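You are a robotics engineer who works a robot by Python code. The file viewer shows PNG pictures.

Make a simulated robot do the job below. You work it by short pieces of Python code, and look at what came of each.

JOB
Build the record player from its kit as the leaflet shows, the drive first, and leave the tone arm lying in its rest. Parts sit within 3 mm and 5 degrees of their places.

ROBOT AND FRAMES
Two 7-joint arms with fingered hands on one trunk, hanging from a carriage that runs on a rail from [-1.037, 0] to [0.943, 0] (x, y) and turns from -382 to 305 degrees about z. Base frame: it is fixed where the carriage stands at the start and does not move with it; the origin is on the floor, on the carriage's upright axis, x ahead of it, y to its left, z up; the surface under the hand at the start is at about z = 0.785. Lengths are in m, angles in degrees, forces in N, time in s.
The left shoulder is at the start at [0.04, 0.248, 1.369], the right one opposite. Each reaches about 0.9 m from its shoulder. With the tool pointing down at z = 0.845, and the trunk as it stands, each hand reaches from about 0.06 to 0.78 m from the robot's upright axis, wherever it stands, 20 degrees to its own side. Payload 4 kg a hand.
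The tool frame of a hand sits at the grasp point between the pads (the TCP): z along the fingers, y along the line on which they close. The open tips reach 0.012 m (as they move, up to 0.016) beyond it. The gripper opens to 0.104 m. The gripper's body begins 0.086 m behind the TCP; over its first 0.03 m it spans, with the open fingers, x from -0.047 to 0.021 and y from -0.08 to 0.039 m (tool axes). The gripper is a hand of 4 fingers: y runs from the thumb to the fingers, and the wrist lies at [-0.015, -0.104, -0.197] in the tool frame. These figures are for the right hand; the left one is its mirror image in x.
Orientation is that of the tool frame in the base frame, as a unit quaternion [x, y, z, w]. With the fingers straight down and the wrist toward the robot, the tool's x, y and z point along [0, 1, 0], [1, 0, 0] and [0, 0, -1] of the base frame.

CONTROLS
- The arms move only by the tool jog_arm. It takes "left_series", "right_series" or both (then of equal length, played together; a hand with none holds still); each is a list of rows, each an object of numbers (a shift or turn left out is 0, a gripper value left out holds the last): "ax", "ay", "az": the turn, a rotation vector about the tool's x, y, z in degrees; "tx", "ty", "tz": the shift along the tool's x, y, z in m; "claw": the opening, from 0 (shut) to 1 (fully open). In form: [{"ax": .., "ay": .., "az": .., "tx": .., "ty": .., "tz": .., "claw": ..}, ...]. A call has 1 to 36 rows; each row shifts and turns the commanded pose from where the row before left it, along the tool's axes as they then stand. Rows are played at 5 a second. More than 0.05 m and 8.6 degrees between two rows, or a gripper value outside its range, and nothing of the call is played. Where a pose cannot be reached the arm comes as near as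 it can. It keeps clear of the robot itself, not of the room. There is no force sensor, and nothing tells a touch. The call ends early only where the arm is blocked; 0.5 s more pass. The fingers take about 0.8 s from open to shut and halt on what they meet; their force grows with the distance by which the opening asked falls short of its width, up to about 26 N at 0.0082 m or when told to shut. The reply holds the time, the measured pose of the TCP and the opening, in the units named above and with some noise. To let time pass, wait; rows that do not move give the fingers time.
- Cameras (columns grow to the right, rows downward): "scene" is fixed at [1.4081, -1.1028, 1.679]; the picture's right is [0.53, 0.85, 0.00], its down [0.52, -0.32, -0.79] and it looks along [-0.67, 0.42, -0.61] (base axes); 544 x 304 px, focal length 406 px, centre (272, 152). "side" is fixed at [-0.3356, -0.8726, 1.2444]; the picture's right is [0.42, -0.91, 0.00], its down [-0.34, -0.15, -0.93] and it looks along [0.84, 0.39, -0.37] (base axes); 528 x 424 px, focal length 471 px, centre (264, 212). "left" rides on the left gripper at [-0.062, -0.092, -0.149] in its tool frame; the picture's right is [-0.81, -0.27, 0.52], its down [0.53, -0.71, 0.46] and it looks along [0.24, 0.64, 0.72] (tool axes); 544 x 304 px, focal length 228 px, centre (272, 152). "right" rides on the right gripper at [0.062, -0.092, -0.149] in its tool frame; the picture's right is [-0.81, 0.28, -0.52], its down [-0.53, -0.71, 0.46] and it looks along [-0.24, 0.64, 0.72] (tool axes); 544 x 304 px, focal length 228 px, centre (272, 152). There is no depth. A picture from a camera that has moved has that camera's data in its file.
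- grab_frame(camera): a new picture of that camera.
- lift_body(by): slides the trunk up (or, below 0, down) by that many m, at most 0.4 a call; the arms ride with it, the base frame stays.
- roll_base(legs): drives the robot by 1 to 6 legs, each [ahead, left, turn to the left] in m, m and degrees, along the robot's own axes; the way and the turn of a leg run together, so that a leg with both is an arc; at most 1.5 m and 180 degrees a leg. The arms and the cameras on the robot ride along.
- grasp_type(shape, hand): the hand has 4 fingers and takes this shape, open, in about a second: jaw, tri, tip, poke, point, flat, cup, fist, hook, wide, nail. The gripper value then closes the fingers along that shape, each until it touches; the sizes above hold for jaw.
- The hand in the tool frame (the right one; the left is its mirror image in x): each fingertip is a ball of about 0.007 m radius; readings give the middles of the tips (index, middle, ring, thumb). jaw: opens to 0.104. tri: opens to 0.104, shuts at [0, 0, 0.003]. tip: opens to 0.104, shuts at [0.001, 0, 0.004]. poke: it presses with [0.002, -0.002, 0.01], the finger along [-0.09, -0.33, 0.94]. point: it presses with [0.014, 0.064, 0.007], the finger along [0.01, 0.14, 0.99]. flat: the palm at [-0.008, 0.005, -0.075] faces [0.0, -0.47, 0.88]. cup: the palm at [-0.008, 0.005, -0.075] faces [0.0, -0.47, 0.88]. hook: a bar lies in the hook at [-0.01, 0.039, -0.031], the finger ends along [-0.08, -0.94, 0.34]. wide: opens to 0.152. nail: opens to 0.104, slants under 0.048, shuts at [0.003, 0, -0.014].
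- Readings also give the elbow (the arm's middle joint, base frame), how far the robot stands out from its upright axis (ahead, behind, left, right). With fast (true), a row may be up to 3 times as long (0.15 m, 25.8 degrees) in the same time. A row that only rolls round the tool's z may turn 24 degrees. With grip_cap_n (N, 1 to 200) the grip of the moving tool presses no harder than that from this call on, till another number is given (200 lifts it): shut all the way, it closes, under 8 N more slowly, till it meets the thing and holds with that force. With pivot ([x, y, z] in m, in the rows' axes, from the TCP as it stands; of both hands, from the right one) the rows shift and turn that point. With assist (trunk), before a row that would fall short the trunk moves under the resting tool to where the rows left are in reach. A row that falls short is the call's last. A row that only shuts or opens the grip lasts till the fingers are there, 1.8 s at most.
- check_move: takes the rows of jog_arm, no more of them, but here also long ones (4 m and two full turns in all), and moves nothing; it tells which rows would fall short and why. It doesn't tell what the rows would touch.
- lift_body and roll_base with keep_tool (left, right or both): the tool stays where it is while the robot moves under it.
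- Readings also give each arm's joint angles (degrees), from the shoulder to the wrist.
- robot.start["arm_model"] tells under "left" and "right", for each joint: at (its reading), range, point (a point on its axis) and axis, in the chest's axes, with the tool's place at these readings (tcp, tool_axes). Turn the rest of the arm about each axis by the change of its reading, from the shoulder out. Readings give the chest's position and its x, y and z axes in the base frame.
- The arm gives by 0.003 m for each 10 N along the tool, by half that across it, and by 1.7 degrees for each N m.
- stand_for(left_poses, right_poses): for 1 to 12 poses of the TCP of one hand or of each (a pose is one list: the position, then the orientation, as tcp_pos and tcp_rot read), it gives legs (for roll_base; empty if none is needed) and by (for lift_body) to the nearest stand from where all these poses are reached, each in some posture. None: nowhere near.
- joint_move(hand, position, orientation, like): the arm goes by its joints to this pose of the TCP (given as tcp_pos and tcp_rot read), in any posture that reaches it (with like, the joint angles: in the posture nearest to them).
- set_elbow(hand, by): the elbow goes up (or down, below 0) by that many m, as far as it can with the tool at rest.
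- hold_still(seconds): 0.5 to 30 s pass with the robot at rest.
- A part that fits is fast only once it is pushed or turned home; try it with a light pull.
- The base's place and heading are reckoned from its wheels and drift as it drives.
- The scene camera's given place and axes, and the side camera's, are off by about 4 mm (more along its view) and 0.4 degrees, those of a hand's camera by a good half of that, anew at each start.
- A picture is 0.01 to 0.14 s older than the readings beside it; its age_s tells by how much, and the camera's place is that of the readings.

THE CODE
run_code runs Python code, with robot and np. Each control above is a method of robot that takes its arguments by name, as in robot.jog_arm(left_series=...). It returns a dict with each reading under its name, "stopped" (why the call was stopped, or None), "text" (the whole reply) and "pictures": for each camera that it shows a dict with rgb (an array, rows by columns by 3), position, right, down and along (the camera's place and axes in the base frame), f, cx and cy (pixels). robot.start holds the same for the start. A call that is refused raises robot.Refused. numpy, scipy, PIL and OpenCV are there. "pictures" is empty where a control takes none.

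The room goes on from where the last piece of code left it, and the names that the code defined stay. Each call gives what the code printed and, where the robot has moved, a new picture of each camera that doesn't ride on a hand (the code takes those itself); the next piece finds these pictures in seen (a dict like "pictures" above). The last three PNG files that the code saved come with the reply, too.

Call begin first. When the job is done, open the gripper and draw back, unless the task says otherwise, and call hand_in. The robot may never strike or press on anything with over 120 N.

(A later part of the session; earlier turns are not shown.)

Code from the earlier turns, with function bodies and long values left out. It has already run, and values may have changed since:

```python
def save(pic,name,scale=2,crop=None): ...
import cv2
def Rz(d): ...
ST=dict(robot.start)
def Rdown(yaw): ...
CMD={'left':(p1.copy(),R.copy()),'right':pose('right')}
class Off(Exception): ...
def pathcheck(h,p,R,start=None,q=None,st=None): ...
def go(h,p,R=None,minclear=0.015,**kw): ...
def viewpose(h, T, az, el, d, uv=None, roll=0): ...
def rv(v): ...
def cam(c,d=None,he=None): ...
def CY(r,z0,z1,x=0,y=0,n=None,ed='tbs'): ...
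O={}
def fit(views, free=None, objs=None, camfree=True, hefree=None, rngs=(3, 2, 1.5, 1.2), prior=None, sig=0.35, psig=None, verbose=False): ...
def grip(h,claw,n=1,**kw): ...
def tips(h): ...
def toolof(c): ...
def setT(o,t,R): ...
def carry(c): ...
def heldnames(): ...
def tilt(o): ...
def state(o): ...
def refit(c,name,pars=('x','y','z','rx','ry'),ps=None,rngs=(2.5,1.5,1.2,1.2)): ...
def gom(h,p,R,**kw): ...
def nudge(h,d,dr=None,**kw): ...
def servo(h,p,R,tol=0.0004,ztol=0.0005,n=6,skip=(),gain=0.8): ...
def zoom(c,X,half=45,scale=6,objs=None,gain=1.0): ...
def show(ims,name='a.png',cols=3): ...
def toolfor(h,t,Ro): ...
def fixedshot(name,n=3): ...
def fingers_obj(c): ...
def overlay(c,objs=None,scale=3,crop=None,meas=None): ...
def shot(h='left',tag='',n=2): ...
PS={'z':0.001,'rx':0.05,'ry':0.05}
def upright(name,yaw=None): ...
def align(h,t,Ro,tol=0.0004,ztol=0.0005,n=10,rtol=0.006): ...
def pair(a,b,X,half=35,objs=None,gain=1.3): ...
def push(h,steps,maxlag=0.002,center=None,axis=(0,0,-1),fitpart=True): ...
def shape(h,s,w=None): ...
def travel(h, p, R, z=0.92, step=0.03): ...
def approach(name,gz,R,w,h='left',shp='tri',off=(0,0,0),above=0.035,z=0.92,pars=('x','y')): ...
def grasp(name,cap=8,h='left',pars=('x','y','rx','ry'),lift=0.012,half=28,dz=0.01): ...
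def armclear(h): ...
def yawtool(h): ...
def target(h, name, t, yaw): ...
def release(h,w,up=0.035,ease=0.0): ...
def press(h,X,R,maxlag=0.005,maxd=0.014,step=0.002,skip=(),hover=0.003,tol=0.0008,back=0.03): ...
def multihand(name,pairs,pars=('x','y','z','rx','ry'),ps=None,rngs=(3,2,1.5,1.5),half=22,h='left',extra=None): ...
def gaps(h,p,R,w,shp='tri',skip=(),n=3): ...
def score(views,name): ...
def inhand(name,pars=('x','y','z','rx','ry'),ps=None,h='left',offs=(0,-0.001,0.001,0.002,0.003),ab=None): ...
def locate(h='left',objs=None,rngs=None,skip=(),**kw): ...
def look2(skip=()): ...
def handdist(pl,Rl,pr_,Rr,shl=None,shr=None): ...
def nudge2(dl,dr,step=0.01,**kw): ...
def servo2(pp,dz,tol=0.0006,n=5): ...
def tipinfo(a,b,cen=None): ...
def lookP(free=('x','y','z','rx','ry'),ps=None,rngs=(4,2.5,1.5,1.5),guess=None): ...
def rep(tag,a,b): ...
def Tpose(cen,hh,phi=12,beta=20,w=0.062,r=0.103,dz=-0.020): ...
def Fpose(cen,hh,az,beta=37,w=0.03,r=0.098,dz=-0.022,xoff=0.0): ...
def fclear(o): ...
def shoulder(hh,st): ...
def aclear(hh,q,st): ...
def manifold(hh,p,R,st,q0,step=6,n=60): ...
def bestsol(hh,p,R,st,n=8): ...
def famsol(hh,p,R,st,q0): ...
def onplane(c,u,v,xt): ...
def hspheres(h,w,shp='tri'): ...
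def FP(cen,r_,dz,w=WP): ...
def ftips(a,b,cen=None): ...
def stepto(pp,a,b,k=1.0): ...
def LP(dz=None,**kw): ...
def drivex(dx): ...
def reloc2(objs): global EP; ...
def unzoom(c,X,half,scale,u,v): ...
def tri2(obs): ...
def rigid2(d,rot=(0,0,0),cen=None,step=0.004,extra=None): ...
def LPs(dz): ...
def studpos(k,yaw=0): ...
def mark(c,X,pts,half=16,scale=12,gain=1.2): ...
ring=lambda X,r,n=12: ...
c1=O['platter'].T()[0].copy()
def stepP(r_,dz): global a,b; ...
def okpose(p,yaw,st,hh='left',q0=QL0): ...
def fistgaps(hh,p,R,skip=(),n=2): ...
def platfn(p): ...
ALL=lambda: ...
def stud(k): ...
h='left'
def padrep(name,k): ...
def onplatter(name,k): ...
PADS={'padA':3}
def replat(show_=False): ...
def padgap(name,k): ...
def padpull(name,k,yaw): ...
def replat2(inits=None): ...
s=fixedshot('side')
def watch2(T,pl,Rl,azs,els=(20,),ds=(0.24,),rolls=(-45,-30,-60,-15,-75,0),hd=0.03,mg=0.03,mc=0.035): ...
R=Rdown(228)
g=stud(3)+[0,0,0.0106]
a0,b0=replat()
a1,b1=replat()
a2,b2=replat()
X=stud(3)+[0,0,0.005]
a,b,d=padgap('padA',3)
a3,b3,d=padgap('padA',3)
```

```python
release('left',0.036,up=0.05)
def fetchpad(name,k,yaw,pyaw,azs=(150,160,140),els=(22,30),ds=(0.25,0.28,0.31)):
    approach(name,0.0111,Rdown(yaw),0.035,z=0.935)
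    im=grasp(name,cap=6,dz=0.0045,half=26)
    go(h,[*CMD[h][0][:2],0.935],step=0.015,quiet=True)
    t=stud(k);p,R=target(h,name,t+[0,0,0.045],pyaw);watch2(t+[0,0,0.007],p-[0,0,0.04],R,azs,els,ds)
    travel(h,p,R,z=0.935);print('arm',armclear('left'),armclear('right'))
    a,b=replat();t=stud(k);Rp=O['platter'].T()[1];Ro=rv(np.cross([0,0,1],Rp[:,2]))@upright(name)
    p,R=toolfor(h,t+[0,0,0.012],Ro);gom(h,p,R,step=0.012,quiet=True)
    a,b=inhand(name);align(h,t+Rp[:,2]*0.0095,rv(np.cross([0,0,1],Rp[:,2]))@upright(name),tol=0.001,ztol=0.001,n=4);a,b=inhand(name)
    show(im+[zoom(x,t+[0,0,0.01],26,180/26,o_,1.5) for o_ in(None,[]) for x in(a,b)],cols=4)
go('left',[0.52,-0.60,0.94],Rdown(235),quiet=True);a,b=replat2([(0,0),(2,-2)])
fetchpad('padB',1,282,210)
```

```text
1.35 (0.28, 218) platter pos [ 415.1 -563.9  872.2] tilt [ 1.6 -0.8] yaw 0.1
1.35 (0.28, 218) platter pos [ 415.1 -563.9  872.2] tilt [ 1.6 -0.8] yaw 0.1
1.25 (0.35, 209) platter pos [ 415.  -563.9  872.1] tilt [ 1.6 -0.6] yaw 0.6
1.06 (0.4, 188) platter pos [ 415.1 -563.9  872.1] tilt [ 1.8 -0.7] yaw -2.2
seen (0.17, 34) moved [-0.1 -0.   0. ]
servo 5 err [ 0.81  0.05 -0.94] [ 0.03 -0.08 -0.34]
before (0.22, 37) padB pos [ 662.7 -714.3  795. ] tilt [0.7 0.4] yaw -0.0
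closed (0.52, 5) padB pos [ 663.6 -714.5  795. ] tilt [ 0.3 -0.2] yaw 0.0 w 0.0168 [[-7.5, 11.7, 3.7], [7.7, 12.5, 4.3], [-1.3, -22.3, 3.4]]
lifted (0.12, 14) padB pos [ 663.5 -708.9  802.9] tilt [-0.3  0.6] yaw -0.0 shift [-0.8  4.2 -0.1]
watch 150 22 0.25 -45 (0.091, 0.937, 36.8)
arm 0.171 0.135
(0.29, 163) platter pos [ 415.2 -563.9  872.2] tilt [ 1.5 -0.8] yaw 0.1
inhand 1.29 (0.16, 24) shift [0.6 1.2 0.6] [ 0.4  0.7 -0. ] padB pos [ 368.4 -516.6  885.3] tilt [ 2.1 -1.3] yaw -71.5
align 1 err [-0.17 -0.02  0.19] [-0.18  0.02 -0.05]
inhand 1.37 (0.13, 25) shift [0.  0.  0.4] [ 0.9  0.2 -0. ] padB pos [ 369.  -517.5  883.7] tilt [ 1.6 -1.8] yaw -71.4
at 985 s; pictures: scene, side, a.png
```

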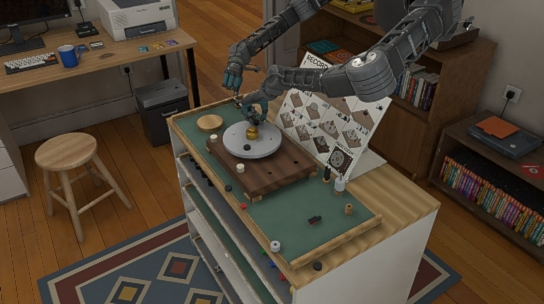

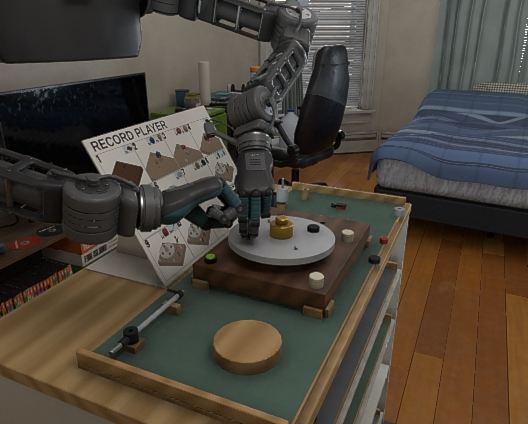

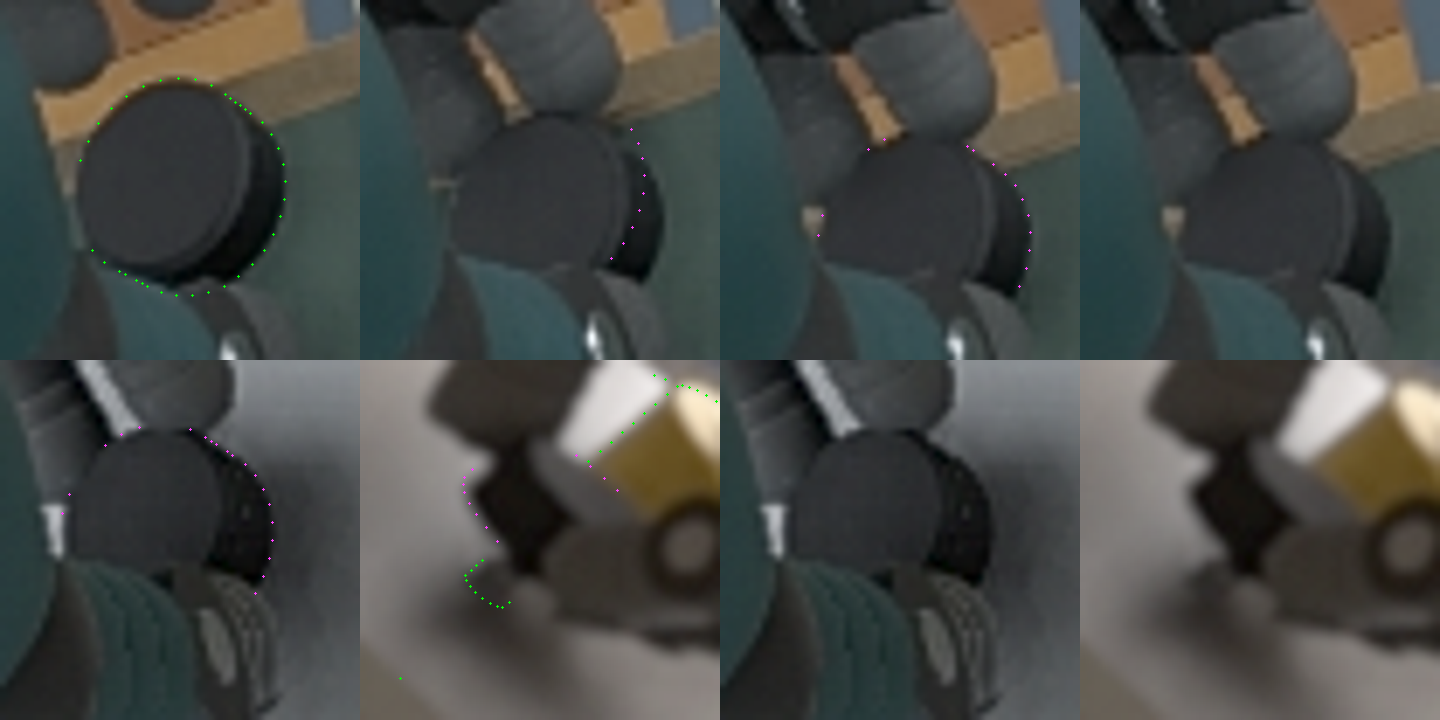

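```python
def seatpad(name,k,steps=(0.002,0.002,0.002,0.0012)):
    a,b=replat();t=stud(k);Rp=O['platter'].T()[1]
    align(h,t+Rp[:,2]*0.0072,O[name].T()[1],tol=0.00035)
    c,lag=push(h,list(steps),center=t+Rp[:,2]*0.003*[1,1,0],maxlag=0.002)
    a,b=replat();carry(a);d=O['platter'].T()[1].T@(O[name].T()[0]-stud(k));print('pad-stud',np.round(d*1000,1));im=pair(a,b,t+[0,0,0.005],26,None,1.5)
    if d[2]>0.003: show(im,cols=2);raise Off('pad high')
    release('left',0.034,up=0.045);PADS[name]=k;O[name].use=False
    a,b,d=padgap(name,k);show(im+pair(a,b,t+[0,0,0.005],26,None,1.5),cols=2);return d
d=seatpad('padB',1)
```

```text
(0.3, 138) platter pos [ 415.2 -563.7  872.2] tilt [ 1.5 -0.8] yaw 0.4
align 7 err [ 0.07 -0.27 -0.03] [-0.03  0.06  0.06]
  cmd 2.0 lag 0.5 [ 368.3 -517.3  879.8]  slip [-0.1 -0.2 -0.2] (0.16, 14)
  cmd 4.0 lag 2.2 [ 368.8 -518.   879.5]  slip [-0.2 -0.2 -0.4] (0.14, 13)
  blocked
(0.25, 132) platter pos [ 414.  -563.1  872.3] tilt [0.1 0.1] yaw 0.1
pad-stud [ 0.3 -1.   5.6]
Traceback (most recent call last):
  File "code163", line 9, in <module>
    d=seatpad('padB',1)
  File "code163", line 6, in seatpad
    if d[2]>0.003: show(im,cols=2);raise Off('pad high')
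                                   ^^^^^^^^^^^^^^^^^^^^^
Off: pad high
at 990 s; pictures: scene, side, a.png
```

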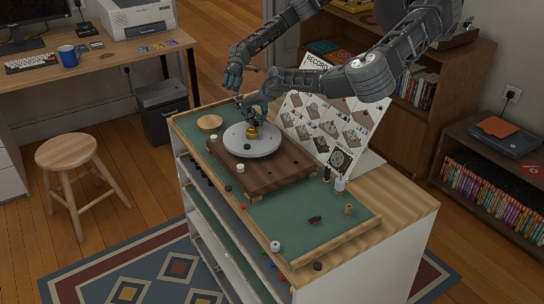

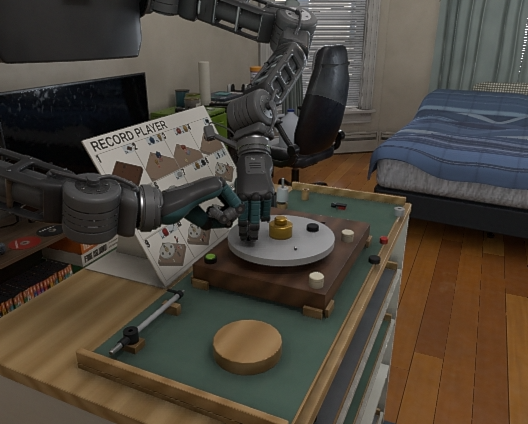

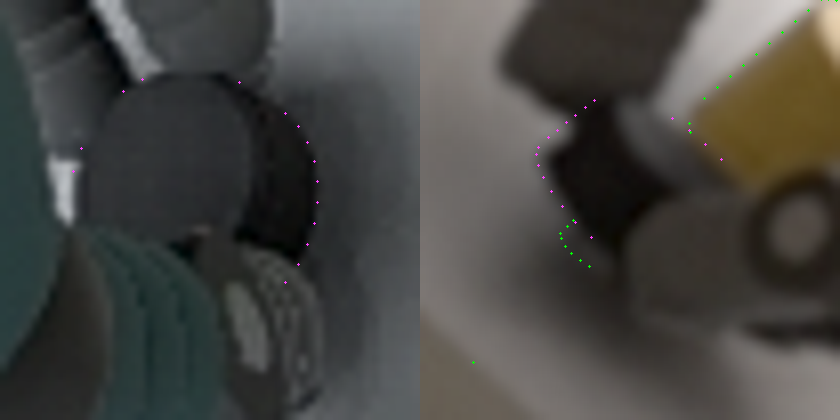

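```python
nudge('left',[0,0,0.008],step=0.004)
def showaround(name,t,yaws,hh='left'):
    prs=[]
    for yw in yaws:
        p,R=target(hh,name,t,yw);print(yw,round(handdist(p,R,*CMD['right']),3),gaps(hh,p,R,0.02,skip=(name,),n=1));gom(hh,p,R,quiet=True,step=0.012);prs.append(look2())
    return prs
prs=showaround('padB',stud(1)+[0,0,0.022],(240,180,210))
ims=multihand('padB',prs,ps=dict(PS,rx=0.06,ry=0.06,x=0.002,y=0.002,z=0.002),half=20)
raw=[zoom(p[1],stud(1)+[0,0,0.026],20,176/20,[],1.6) for p in prs]
show(ims+[ims[0]*0]+raw,cols=4)
```

```text
240 0.052 [('platter', 20.5)]
180 0.045 [('platter', 20.5)]
210 0.044 [('platter', 20.5)]
multi (0.29, 29) shift [-0.3 -0.9 -1.4] [ 0.1 -0.  -0. ] padB pos [ 365.8 -518.2  891.8] tilt [ 0.2 -0.3] yaw -71.6 sd [ 0.14  0.13  0.17 18.58 21.21]
at 996 s; pictures: scene, side, a.png
```

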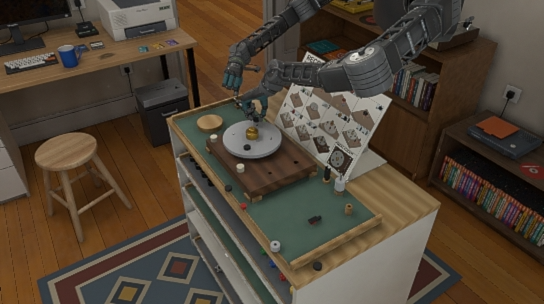

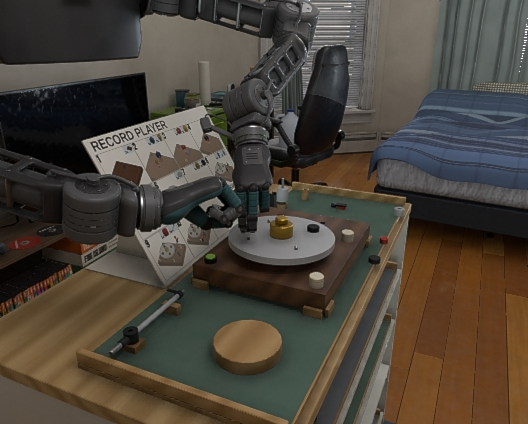

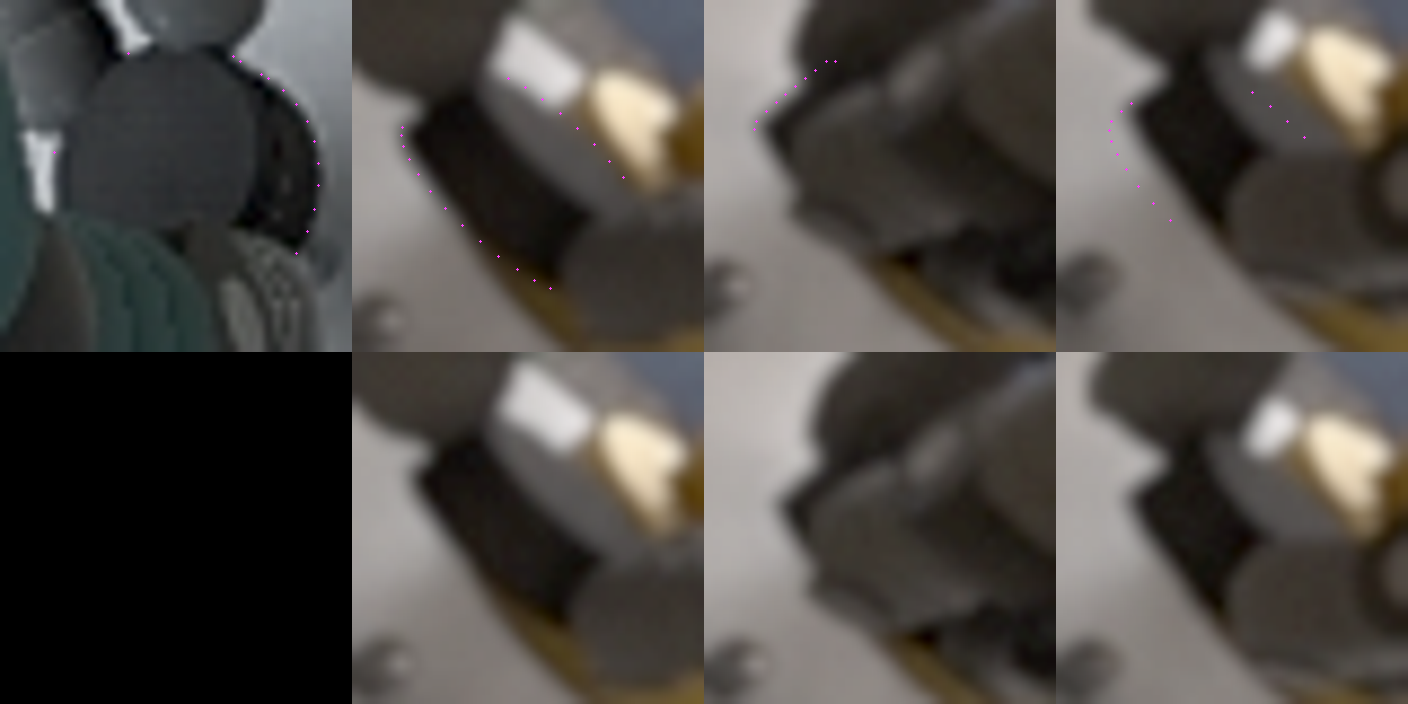

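```python
a,b=replat2([(0,0),(2,-2)])
def showaround(name,t,yaws,hh='left'):
    prs=[]
    for yw in yaws:
        p,R=target(hh,name,t,yw);gom(hh,p,R,quiet=True,step=0.012);a,b=replat();carry(a);fingers_obj(a);prs.append((a,b));print(np.round(a['d']*1000,1),np.round(b['d']*1000,1),np.round(cam(b)[0]*1000,1))
    return prs
prs=showaround('padB',stud(1)+[0,0,0.016],(250,230,210))
ims=multihand('padB',prs,ps=dict(PS,rx=0.06,ry=0.06,x=0.002,y=0.002,z=0.002),half=20,rngs=(4,3,2,1.5))
raw=[zoom(p[1],stud(1)+[0,0,0.02],20,176/20,None,1.6) for p in prs]
show(ims+[ims[0]*0]+raw,cols=4)
```

```text
1.33 (0.31, 156) platter pos [ 415.  -563.7  872.3] tilt [ 1.4 -0.6] yaw 0.1
1.33 (0.31, 156) platter pos [ 415.  -563.7  872.3] tilt [ 1.4 -0.6] yaw 0.1
1.33 (0.31, 155) platter pos [ 415.  -563.7  872.3] tilt [ 1.4 -0.6] yaw 0.1
1.18 (0.37, 148) platter pos [ 415.  -563.6  872.4] tilt [ 1.4 -0.6] yaw -1.4
(0.28, 177) platter pos [ 415.2 -563.8  872.3] tilt [ 1.5 -0.7] yaw 0.4
[-0.1 -0.4 -0.1 -0.7  0.9 -1.2] [ 1.4  0.8  0.7  1.   0.7 -0.8] [ 171.7 -402.3  971. ]
(0.27, 157) platter pos [ 415.2 -563.8  872.5] tilt [ 1.4 -0.5] yaw 0.4
[-0.8  0.6 -0.3 -0.3 -1.7 -1.7] [ 1.4  1.2  0.4  0.   0.2 -0.9] [ 171.8 -401.9  970.8]
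(0.32, 152) platter pos [ 415.  -563.7  872.3] tilt [ 1.4 -0.7] yaw 0.3
[-0.  -0.1 -0.6  0.1 -2.  -0.4] [ 1.4  1.   0.3  0.7  0.1 -0.9] [ 171.6 -402.   970.7]
multi (0.36, 46) shift [0.4 1.1 0.9] [-0.6 -0.4  0. ] padB pos [ 369.6 -516.7  891.1] tilt [-0.4  0.4] yaw -71.7 sd [ 0.13  0.15  0.1  11.31 15.04]
at 1001 s; pictures: scene, side, a.png
```

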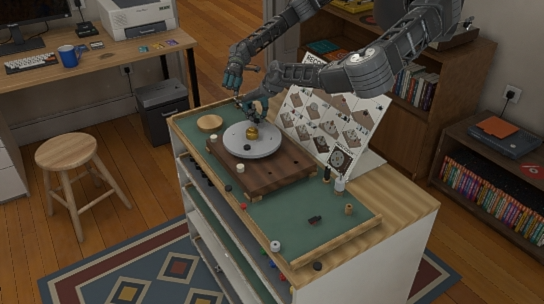

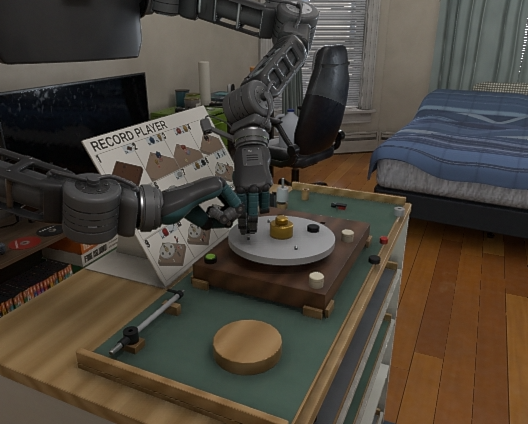

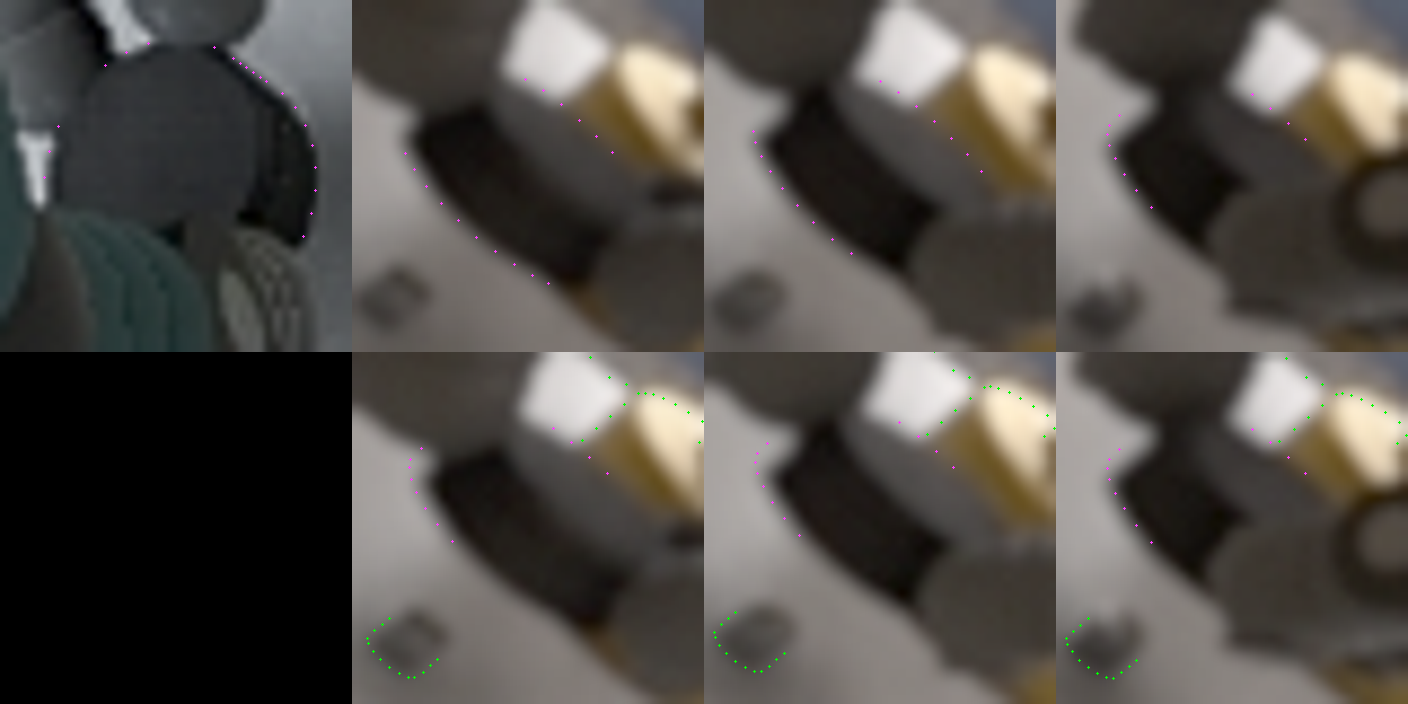

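```python
def relpad(name,k):
    a,b=replat();carry(a);return a,b,O[name].T()[0]-(stud(k)+O['platter'].T()[1][:,2]*((O[name].T()[0]-stud(k))[2])*[1,1,0])
import io,contextlib
def quiet(f,*a,**k):
    with contextlib.redirect_stdout(io.StringIO()): return f(*a,**k)
def seatpad(name,k,hover=0.0072):
    for i in range(10):
        a,b,d=quiet(relpad,name,k);e=np.array([0,0,hover])-d
        if np.linalg.norm(e[:2])<0.00035 and abs(e[2])<0.0006: break
        nudge('left',e*(1 if np.linalg.norm(e)>0.0015 else 0.6),step=0.006)
    print('aligned',i,np.round(d*1000,1),tilt('platter'));z0=CMD['left'][0][2]-toolof(a)[0][2]
    for i in range(9):
        dz=min(0.0018,max(d[2],0.001));nudge('left',np.r_[np.clip(-d[:2]*0.6,-0.0006,0.0006),-dz],check=False);a,b,d=quiet(relpad,name,k);lag=z0-(CMD['left'][0][2]-toolof(a)[0][2])
        print('  pad-stud',np.round(d*1000,1),'lag %.1f'%(lag*1000),tilt('platter'))
        if d[2]<0.0009 or lag>0.004: break
    t=stud(k);im=pair(a,b,t+[0,0,0.005],26,None,1.5)
    if d[2]>0.003: show(im,cols=2);raise Off('pad high')
    release('left',0.034,up=0.045);PADS[name]=k;O[name].use=False
    a,b,d=padgap(name,k);show(im+pair(a,b,t+[0,0,0.005],26,None,1.5),cols=2);return d
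Rp=O['platter'].T()[1];p,R=toolfor('left',stud(1)+[0,0,0.011],rv(0.5*np.cross([0,0,1],Rp[:,2]))@Rz(225-yawtool('left'))@upright('padB'));gom('left',p,R,quiet=True,step=0.008)
d=seatpad('padB',1)
```

```text
aligned 9 [0.3 0.1 7.8] [ 1.4 -0.4]
  pad-stud [ 1.6 -1.1  6.7] lag -0.8 [-0.   0.1]
  pad-stud [ 1.2 -0.9  6.1] lag -0.4 [-0.4  0.7]
  pad-stud [ 0.9 -0.8  5.5] lag 0.2 [-0.7  1. ]
  pad-stud [ 0.7 -0.6  5.4] lag 1.4 [-1.3  1.2]
  pad-stud [ 0.1 -0.7  5.2] lag 2.5 [-1.6  1.3]
  pad-stud [-0.7  0.4 -0.1] lag -0.5 [-0.9  1.3]
(0.26, 143) platter pos [ 414.7 -562.9  872.5] tilt [0.3 0.9] yaw 0.7
   pad-stud [-0.3  0.1  0. ] (0.35, 59) hand z 925.6 w 0.0345
at 1013 s; pictures: scene, side, a.png
```

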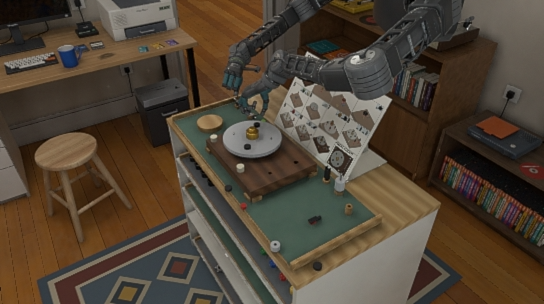

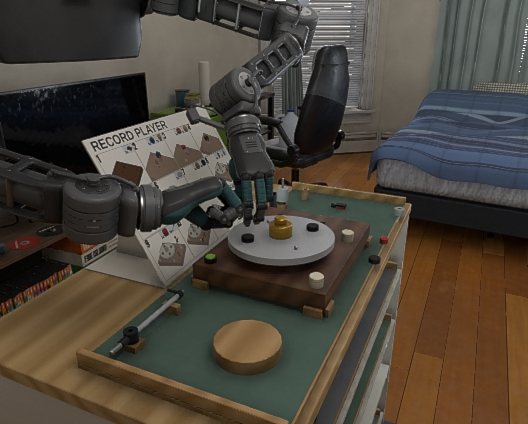

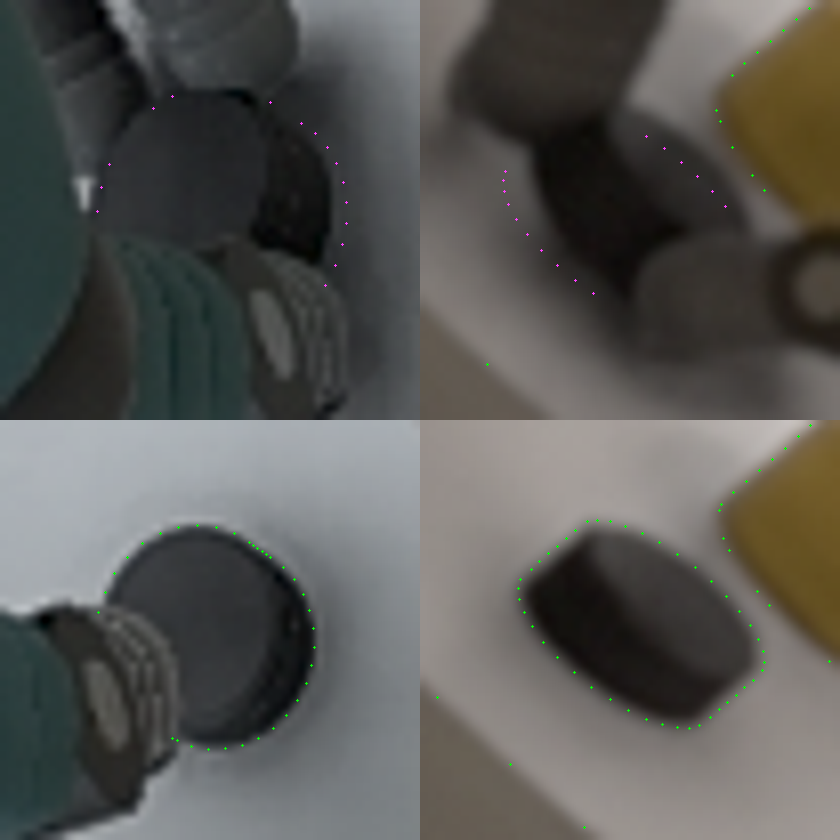

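```python
def presspad(name,k,yaw):
    shape('left','poke');grip('left',0,grip_cap_n=200)
    c=press('left',stud(k)+[0,0,0.009],Rdown(yaw),maxlag=0.0072,maxd=0.016,step=0.0025,skip=('platter',),back=0.045)
    return replat2([(0,0),tuple(np.sign(stud(k)-c1)[:2]*1.3)])
def padpull(name,k,yaw):
    R=Rdown(yaw);g=stud(k)+[0,0,0.0108];shape('left','tri',0.034);travel('left',g+[0,0,0.014],R,z=g[2]+0.04);nudge('left',[0,0,-0.013],step=0.005);servo('left',g,R,tol=0.0006,ztol=0.0005,n=4)
    grip('left',0,n=4,grip_cap_n=5);a0,b0,d0=padgap(name,k)
    nudge('left',[0,0,0.0025],step=0.0015,check=False);a,b,d=padgap(name,k)
    nudge('left',[0,0,0.0025],step=0.0015,check=False);a,b,d=padgap(name,k);fast=d[2]<0.001
    nudge('left',[0,0,-0.002 if fast else -0.005],step=0.0015,check=False)
    print('fast' if fast else 'LOOSE');im=pair(a0,b0,stud(k)+[0,0,0.005],25,[],1.5)+pair(a,b,stud(k)+[0,0,0.005],25,[name],1.5)
    release('left',0.034,up=0.045);padgap(name,k);return im
presspad('padB',1,222)
im=padpull('padB',1,228);show(im,cols=2)
```

```text
servo 2 err [-0.7   0.31 -0.34] [-0.05  0.28 -0.34]
press cmd:tip-above-top 2:0.5 5:-1.2 8:-2.2 10:-2.6 12:-3.7 15:-4.2 lag 7.5
1.39 (0.27, 149) platter pos [ 414.3 -562.6  872.4] tilt [-0.1  1.1] yaw 0.7
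1.39 (0.27, 149) platter pos [ 414.3 -562.6  872.4] tilt [-0.1  1.1] yaw 0.7
1.38 (0.27, 149) platter pos [ 414.3 -562.6  872.4] tilt [-0.1  1. ] yaw 0.9
1.38 (0.27, 149) platter pos [ 414.3 -562.6  872.4] tilt [-0.1  1.1] yaw 0.8
servo 3 err [-0.26 -0.15  0.09] [-0.    0.38 -0.07]
(0.27, 128) platter pos [ 413.3 -562.5  872.5] tilt [-1.5  1.4] yaw -0.1
   pad-stud [-0.6 -0.3  0.1] (0.2, 30) hand z 881.4 w 0.0177
(0.29, 133) platter pos [ 413.8 -563.   872.6] tilt [-0.6  0.6] yaw -0.1
   pad-stud [-0.5 -0.4 -0. ] (0.22, 28) hand z 883.5 w 0.017
(0.28, 132) platter pos [ 413.9 -563.7  872.5] tilt [-0.5 -0.4] yaw 0.4
   pad-stud [-0.4 -0.2  0. ] (0.25, 25) hand z 885.0 w 0.0171
fast
(0.28, 143) platter pos [ 414.7 -563.   872.6] tilt [0.7 0.2] yaw 1.2
   pad-stud [0.1 0.  0.1] (0.33, 63) hand z 928.1 w 0.0318
at 1039 s; pictures: scene, side, a.png
```

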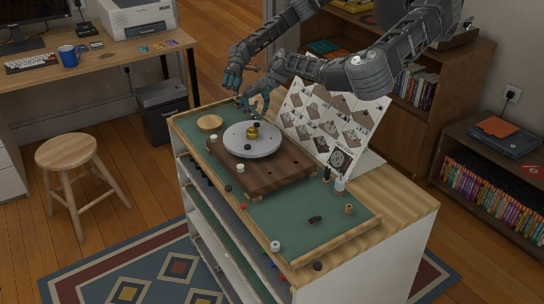

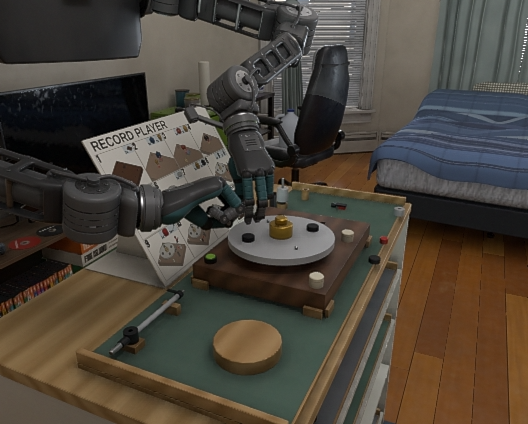

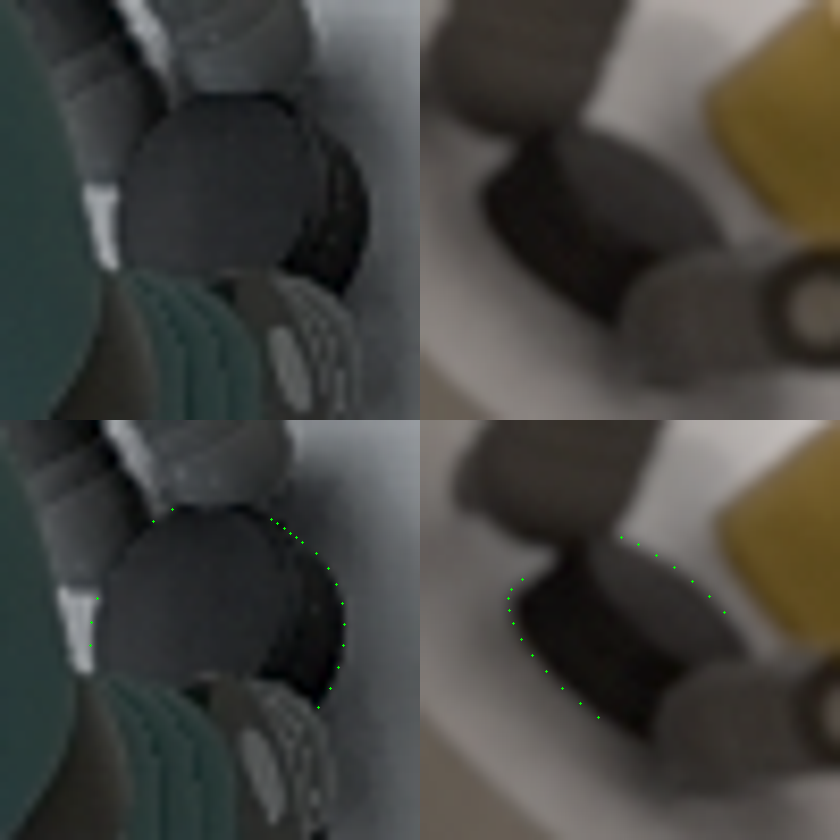

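```python
def fetchpad(name,k,yaw,pyaw,azs=(150,160,140),els=(22,30),ds=(0.25,0.28,0.31),gz=0.0119):
    approach(name,gz,Rdown(yaw),0.035,z=0.935)
    im=grasp(name,cap=7,dz=0.0045,half=26)
    go(h,[*CMD[h][0][:2],0.935],step=0.015,quiet=True)
    t=stud(k);p,R=target(h,name,t+[0,0,0.045],pyaw);watch2(t+[0,0,0.007],p-[0,0,0.04],R,azs,els,ds)
    travel(h,p,R,z=0.935);print('arm',armclear('left'),armclear('right'))
    a,b=replat2([(0,0)]);prs=showaround(name,stud(k)+[0,0,0.016],(pyaw-18,pyaw+10,pyaw))
    ims=multihand(name,prs,ps=dict(PS,rx=0.05,ry=0.05,x=0.002,y=0.002,z=0.002),half=20,rngs=(4,3,2,1.5))
    show([cv2.resize(x,(352,352)) for x in im]+ims,cols=4)
fetchpad('padC',2,190,264)
```

```text
seen (0.13, 34) moved [-0.7 -0.1  0. ]
servo 5 err [-0.34  0.95 -0.53] [ 0.05  0.07 -0.16]
before (0.15, 30) padC pos [ 528.1 -720.4  795. ] tilt [0.  0.7] yaw -0.0
closed (0.52, 17) padC pos [ 528.9 -718.6  795. ] tilt [ 0.4 -1.9] yaw 0.0 w 0.0196 [[-9.0, 16.0, 3.5], [7.8, 14.9, 3.8], [-1.0, -24.6, 4.4]]
lifted (0.46, 6) padC pos [ 528.9 -716.4  802.8] tilt [ 2.1 -0.2] yaw -0.1 shift [ 1.5 -0.7  0.1]
watch 150 22 0.25 -45 (0.086, 0.936, 27.1)
arm 0.171 0.086
1.40 (0.27, 119) platter pos [ 415.  -563.3  872.3] tilt [0.7 0.1] yaw 1.3
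1.40 (0.27, 119) platter pos [ 415.  -563.3  872.4] tilt [0.7 0.1] yaw 1.4
1.35 (0.27, 111) platter pos [ 415.  -563.2  872.3] tilt [0.7 0.1] yaw 3.3
1.35 (0.27, 111) platter pos [ 415.  -563.2  872.3] tilt [0.7 0.1] yaw 3.3
(0.32, 84) platter pos [ 414.9 -563.4  872.5] tilt [ 0.6 -0. ] yaw 0.6
[ 0.3  0.3  0.2  0.1 -2.4  0.7] [ 1.6  0.4 -0.8  1.7 -0.1 -0.1] [ 171.8 -495.9  969.9]
(0.26, 107) platter pos [ 414.8 -563.3  872.4] tilt [0.7 0.1] yaw 1.1
[ 0.6  1.1 -0.3  0.7  0.8  2.2] [ 0.9  0.6 -0.7  0.9  0.6 -0.2] [ 171.5 -495.5  969.9]
(0.28, 105) platter pos [ 414.9 -563.3  872.4] tilt [0.7 0.1] yaw 1.1
[0.8 0.6 0.3 0.4 0.9 0.8] [ 1.4  0.7 -0.5  0.7  0.5 -0.5] [ 171.6 -495.5  969.9]
multi (0.3, 49) shift [-0.3  2.7  1.9] [ 2.1 -2.1 -0. ] padC pos [ 370.  -609.4  890.5] tilt [-2.1 -2.3] yaw 74.7 sd [ 0.1   0.17  0.1  14.65  9.63]
at 1061 s; pictures: scene, side, a.png
```

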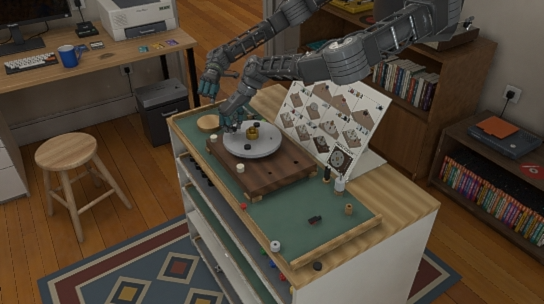

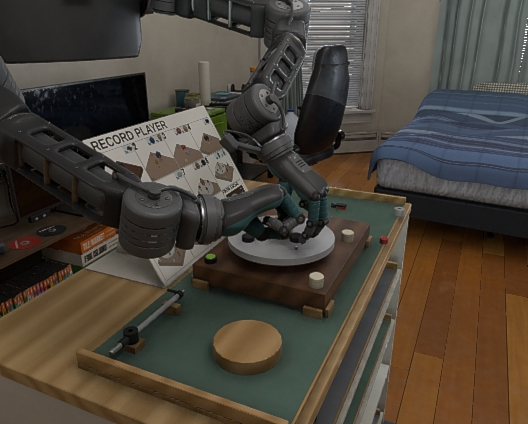

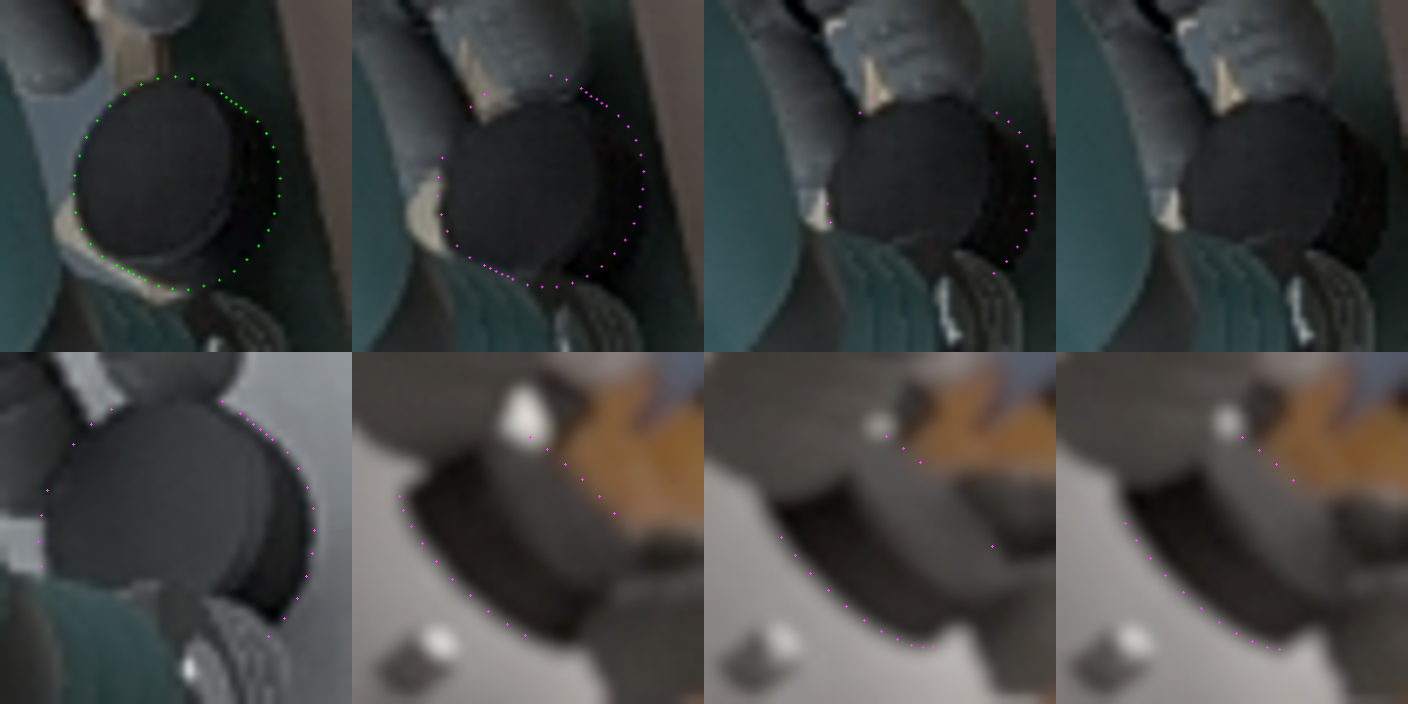

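```python
FIXED={3,1}
def platfn(p):
    L=[CY(p.r,-p.t,0,n=72)]
    for k in range(4):
        a_=np.pi/4+k*np.pi/2;x,y=p.R*np.cos(a_),p.R*np.sin(a_)
        L.append(CY(0.0118,0.0005,0.0088,x,y,ed='sTB') if k in FIXED else CY(p.pr,0.0005,p.ph,x,y,n=12,ed='sB'))
    return L
O['platter'].fn=platfn;O['platter'].p['ph']=0.0045
for n_ in('padA','padB'): O[n_].on=False
a,b=replat()
Rp=O['platter'].T()[1];p,R=toolfor('left',stud(2)+[0,0,0.012],rv(np.cross([0,0,1],Rp[:,2]))@rv(0.8*np.cross(O['padC'].T()[1][:,2],[0,0,1]))@O['padC'].T()[1]);gom('left',p,R,quiet=True,step=0.008)
d=seatpad('padC',2,hover=0.0088)
```

```text
(0.28, 172) platter pos [ 414.9 -563.3  872.3] tilt [0.7 0.2] yaw 1.3
aligned 9 [ 0.5 -0.1  8.6] [0.6 0.1]
  pad-stud [ 1.  -0.3  7.1] lag 0.3 [0.6 0.1]
  pad-stud [-0.1  0.4  5.4] lag 0.5 [0.6 0.2]
  pad-stud [0.  0.1 4. ] lag 0.8 [0.6 0.1]
  pad-stud [ 0.4 -0.   1.7] lag 0.4 [0.7 0.1]
  pad-stud [0.2 0.5 1. ] lag 0.6 [-0.1  0.1]
  pad-stud [0.1 0.2 1.2] lag 0.8 [-0.8 -0.6]
  pad-stud [0.1 0.  1.2] lag 1.5 [-1.3 -1. ]
  pad-stud [-0.1  0.1  1.1] lag 2.1 [-1.5 -1.1]
  pad-stud [-0.3 -0.3  1. ] lag 3.0 [-1.7 -1.3]
(0.27, 164) platter pos [ 414.6 -564.   872.4] tilt [ 0.1 -0.6] yaw 1.9
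   pad-stud [-0.2 -0.3 -0.2] (0.32, 63) hand z 924.5 w 0.034
at 1075 s; pictures: scene, side, a.png
```

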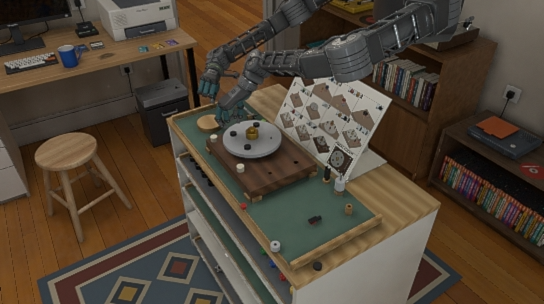

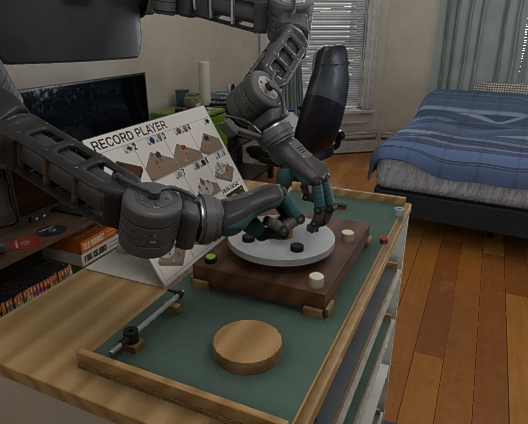

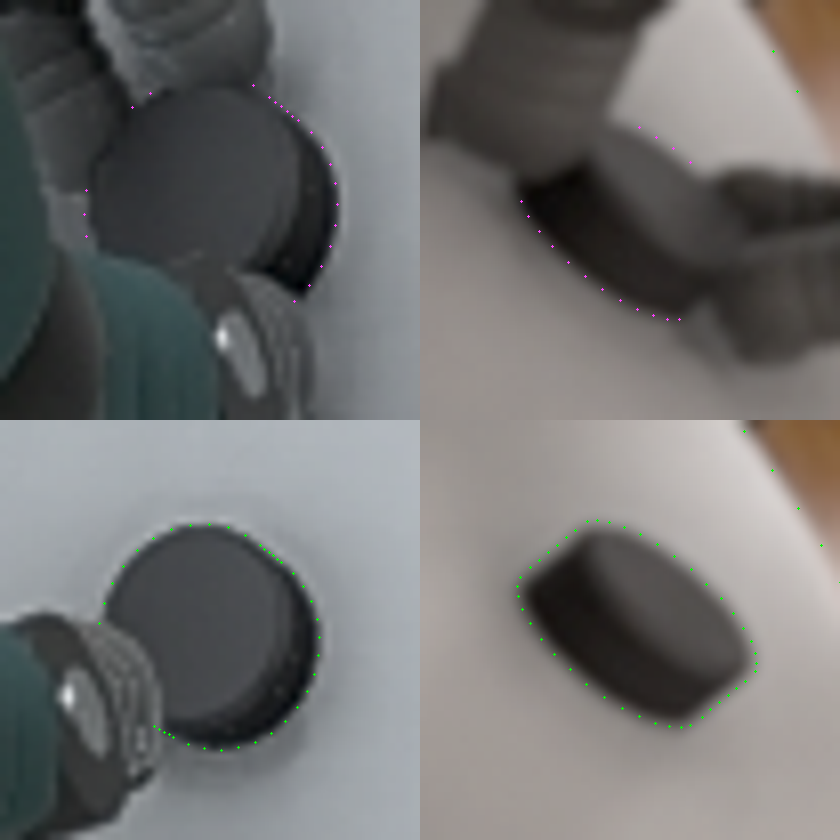

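```python
presspad('padC',2,255)
im=padpull('padC',2,264);show(im,cols=2)
```

```text
servo 1 err [ 0.28 -0.39 -0.35] [-0.12 -0.11 -0.21]
press cmd:tip-above-top 2:1.4 5:-0.5 8:-1.4 10:-2.5 12:-3.9 15:-4.9 18:-5.8 lag 8.4
1.36 (0.29, 170) platter pos [ 412.9 -564.2  872.6] tilt [-1.2 -1.2] yaw 1.8
1.36 (0.29, 169) platter pos [ 412.9 -564.1  872.6] tilt [-1.2 -1.2] yaw 1.8
1.36 (0.3, 171) platter pos [ 413.  -564.2  872.3] tilt [-1.1 -0.9] yaw 1.8
1.00 (0.52, 156) platter pos [ 413.2 -563.9  872.3] tilt [-0.9 -0.5] yaw 2.2
servo 4 err [-0.11  0.4  -0.68] [-0.05  0.14 -0.08]
(0.26, 146) platter pos [ 412.5 -563.7  872.7] tilt [-1.8 -0.9] yaw 2.1
   pad-stud [ 0.1 -0.   0.1] (0.27, 21) hand z 882.2 w 0.0171
(0.29, 148) platter pos [ 412.9 -563.5  872.7] tilt [-1.3 -0.6] yaw 1.6
   pad-stud [ 0.1 -0.   0. ] (0.16, 19) hand z 883.2 w 0.0169
(0.28, 148) platter pos [ 413.8 -563.   872.7] tilt [-0.3  0.2] yaw 1.5
   pad-stud [0.1 0.1 0. ] (0.18, 24) hand z 885.1 w 0.017
fast
(0.26, 168) platter pos [ 412.7 -563.6  872.4] tilt [-1.  -0.1] yaw 1.2
   pad-stud [ 0.2 -0.  -0.2] (0.32, 66) hand z 928.1 w 0.0337
at 1101 s; pictures: scene, side, a.png
```

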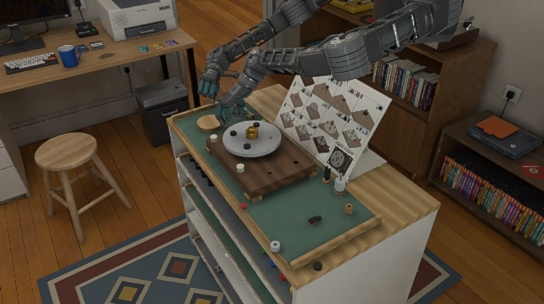

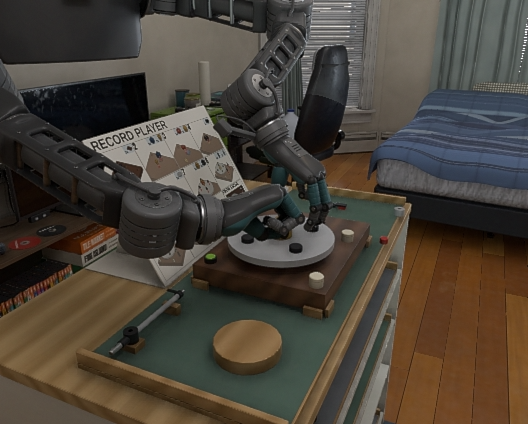

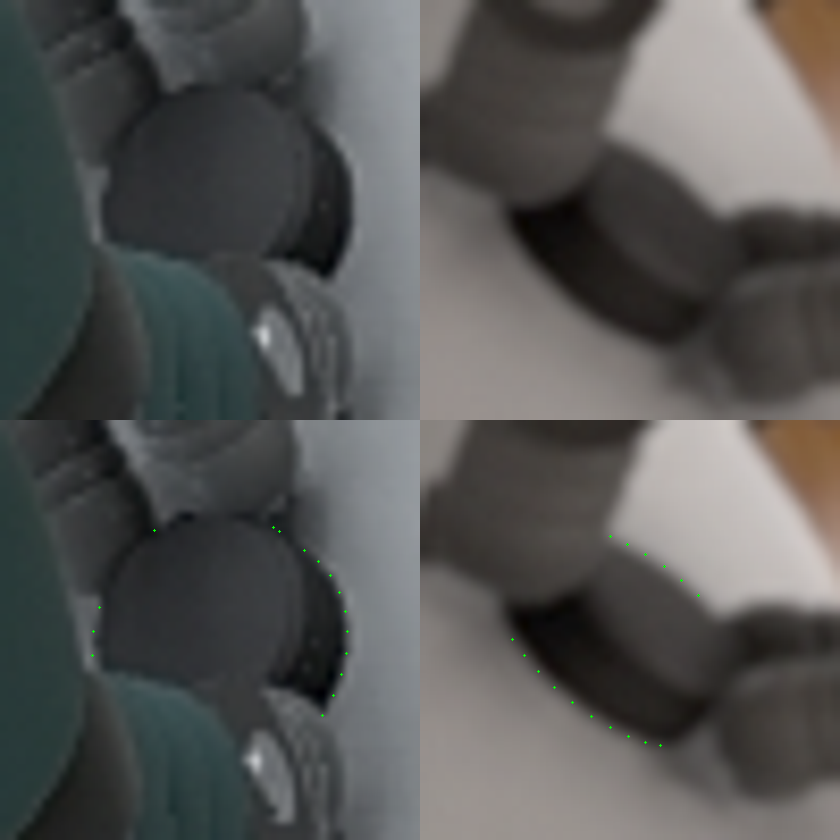

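```python
FIXED.add(2);O['padC'].on=False
g=O['padD'].T()[0]+[0,0,0.0121]
for yw in(270,273,277,281): print(yw,gaps('left',g,Rdown(yw),0.035,skip=('padD',),n=1))
shape('left','tri',0.035);travel('left',g+[0,0,0.045],Rdown(274),z=0.94);O['hand_left'].on=False
c=locate('left',skip=['padD']);print(c['fit'],np.round(c['d']*1000,1),np.round(c['cov']*1000,2));t0=O['padD'].T()[0];print(refit(c,'padD',('x','y')),np.round((O['padD'].T()[0]-t0)*1000,1))
show([overlay(c,None,2.5)],cols=1)
```

```text
270 [('rim', 6.4)]
273 [('rim', 8.6)]
277 [('rim', 10.0)]
281 [('rim', 7.8)]
{'cw': (0.25, 57), 'rim': (0.33, 44)} [ 0.3  0.2  0.4 -0.  -1.2 -1. ] [0.23 0.3  0.28 1.1  1.02 0.85]
(0.21, 36) [ 0.3 -0.1  0. ]
at 1109 s; pictures: scene, side, a.png
```

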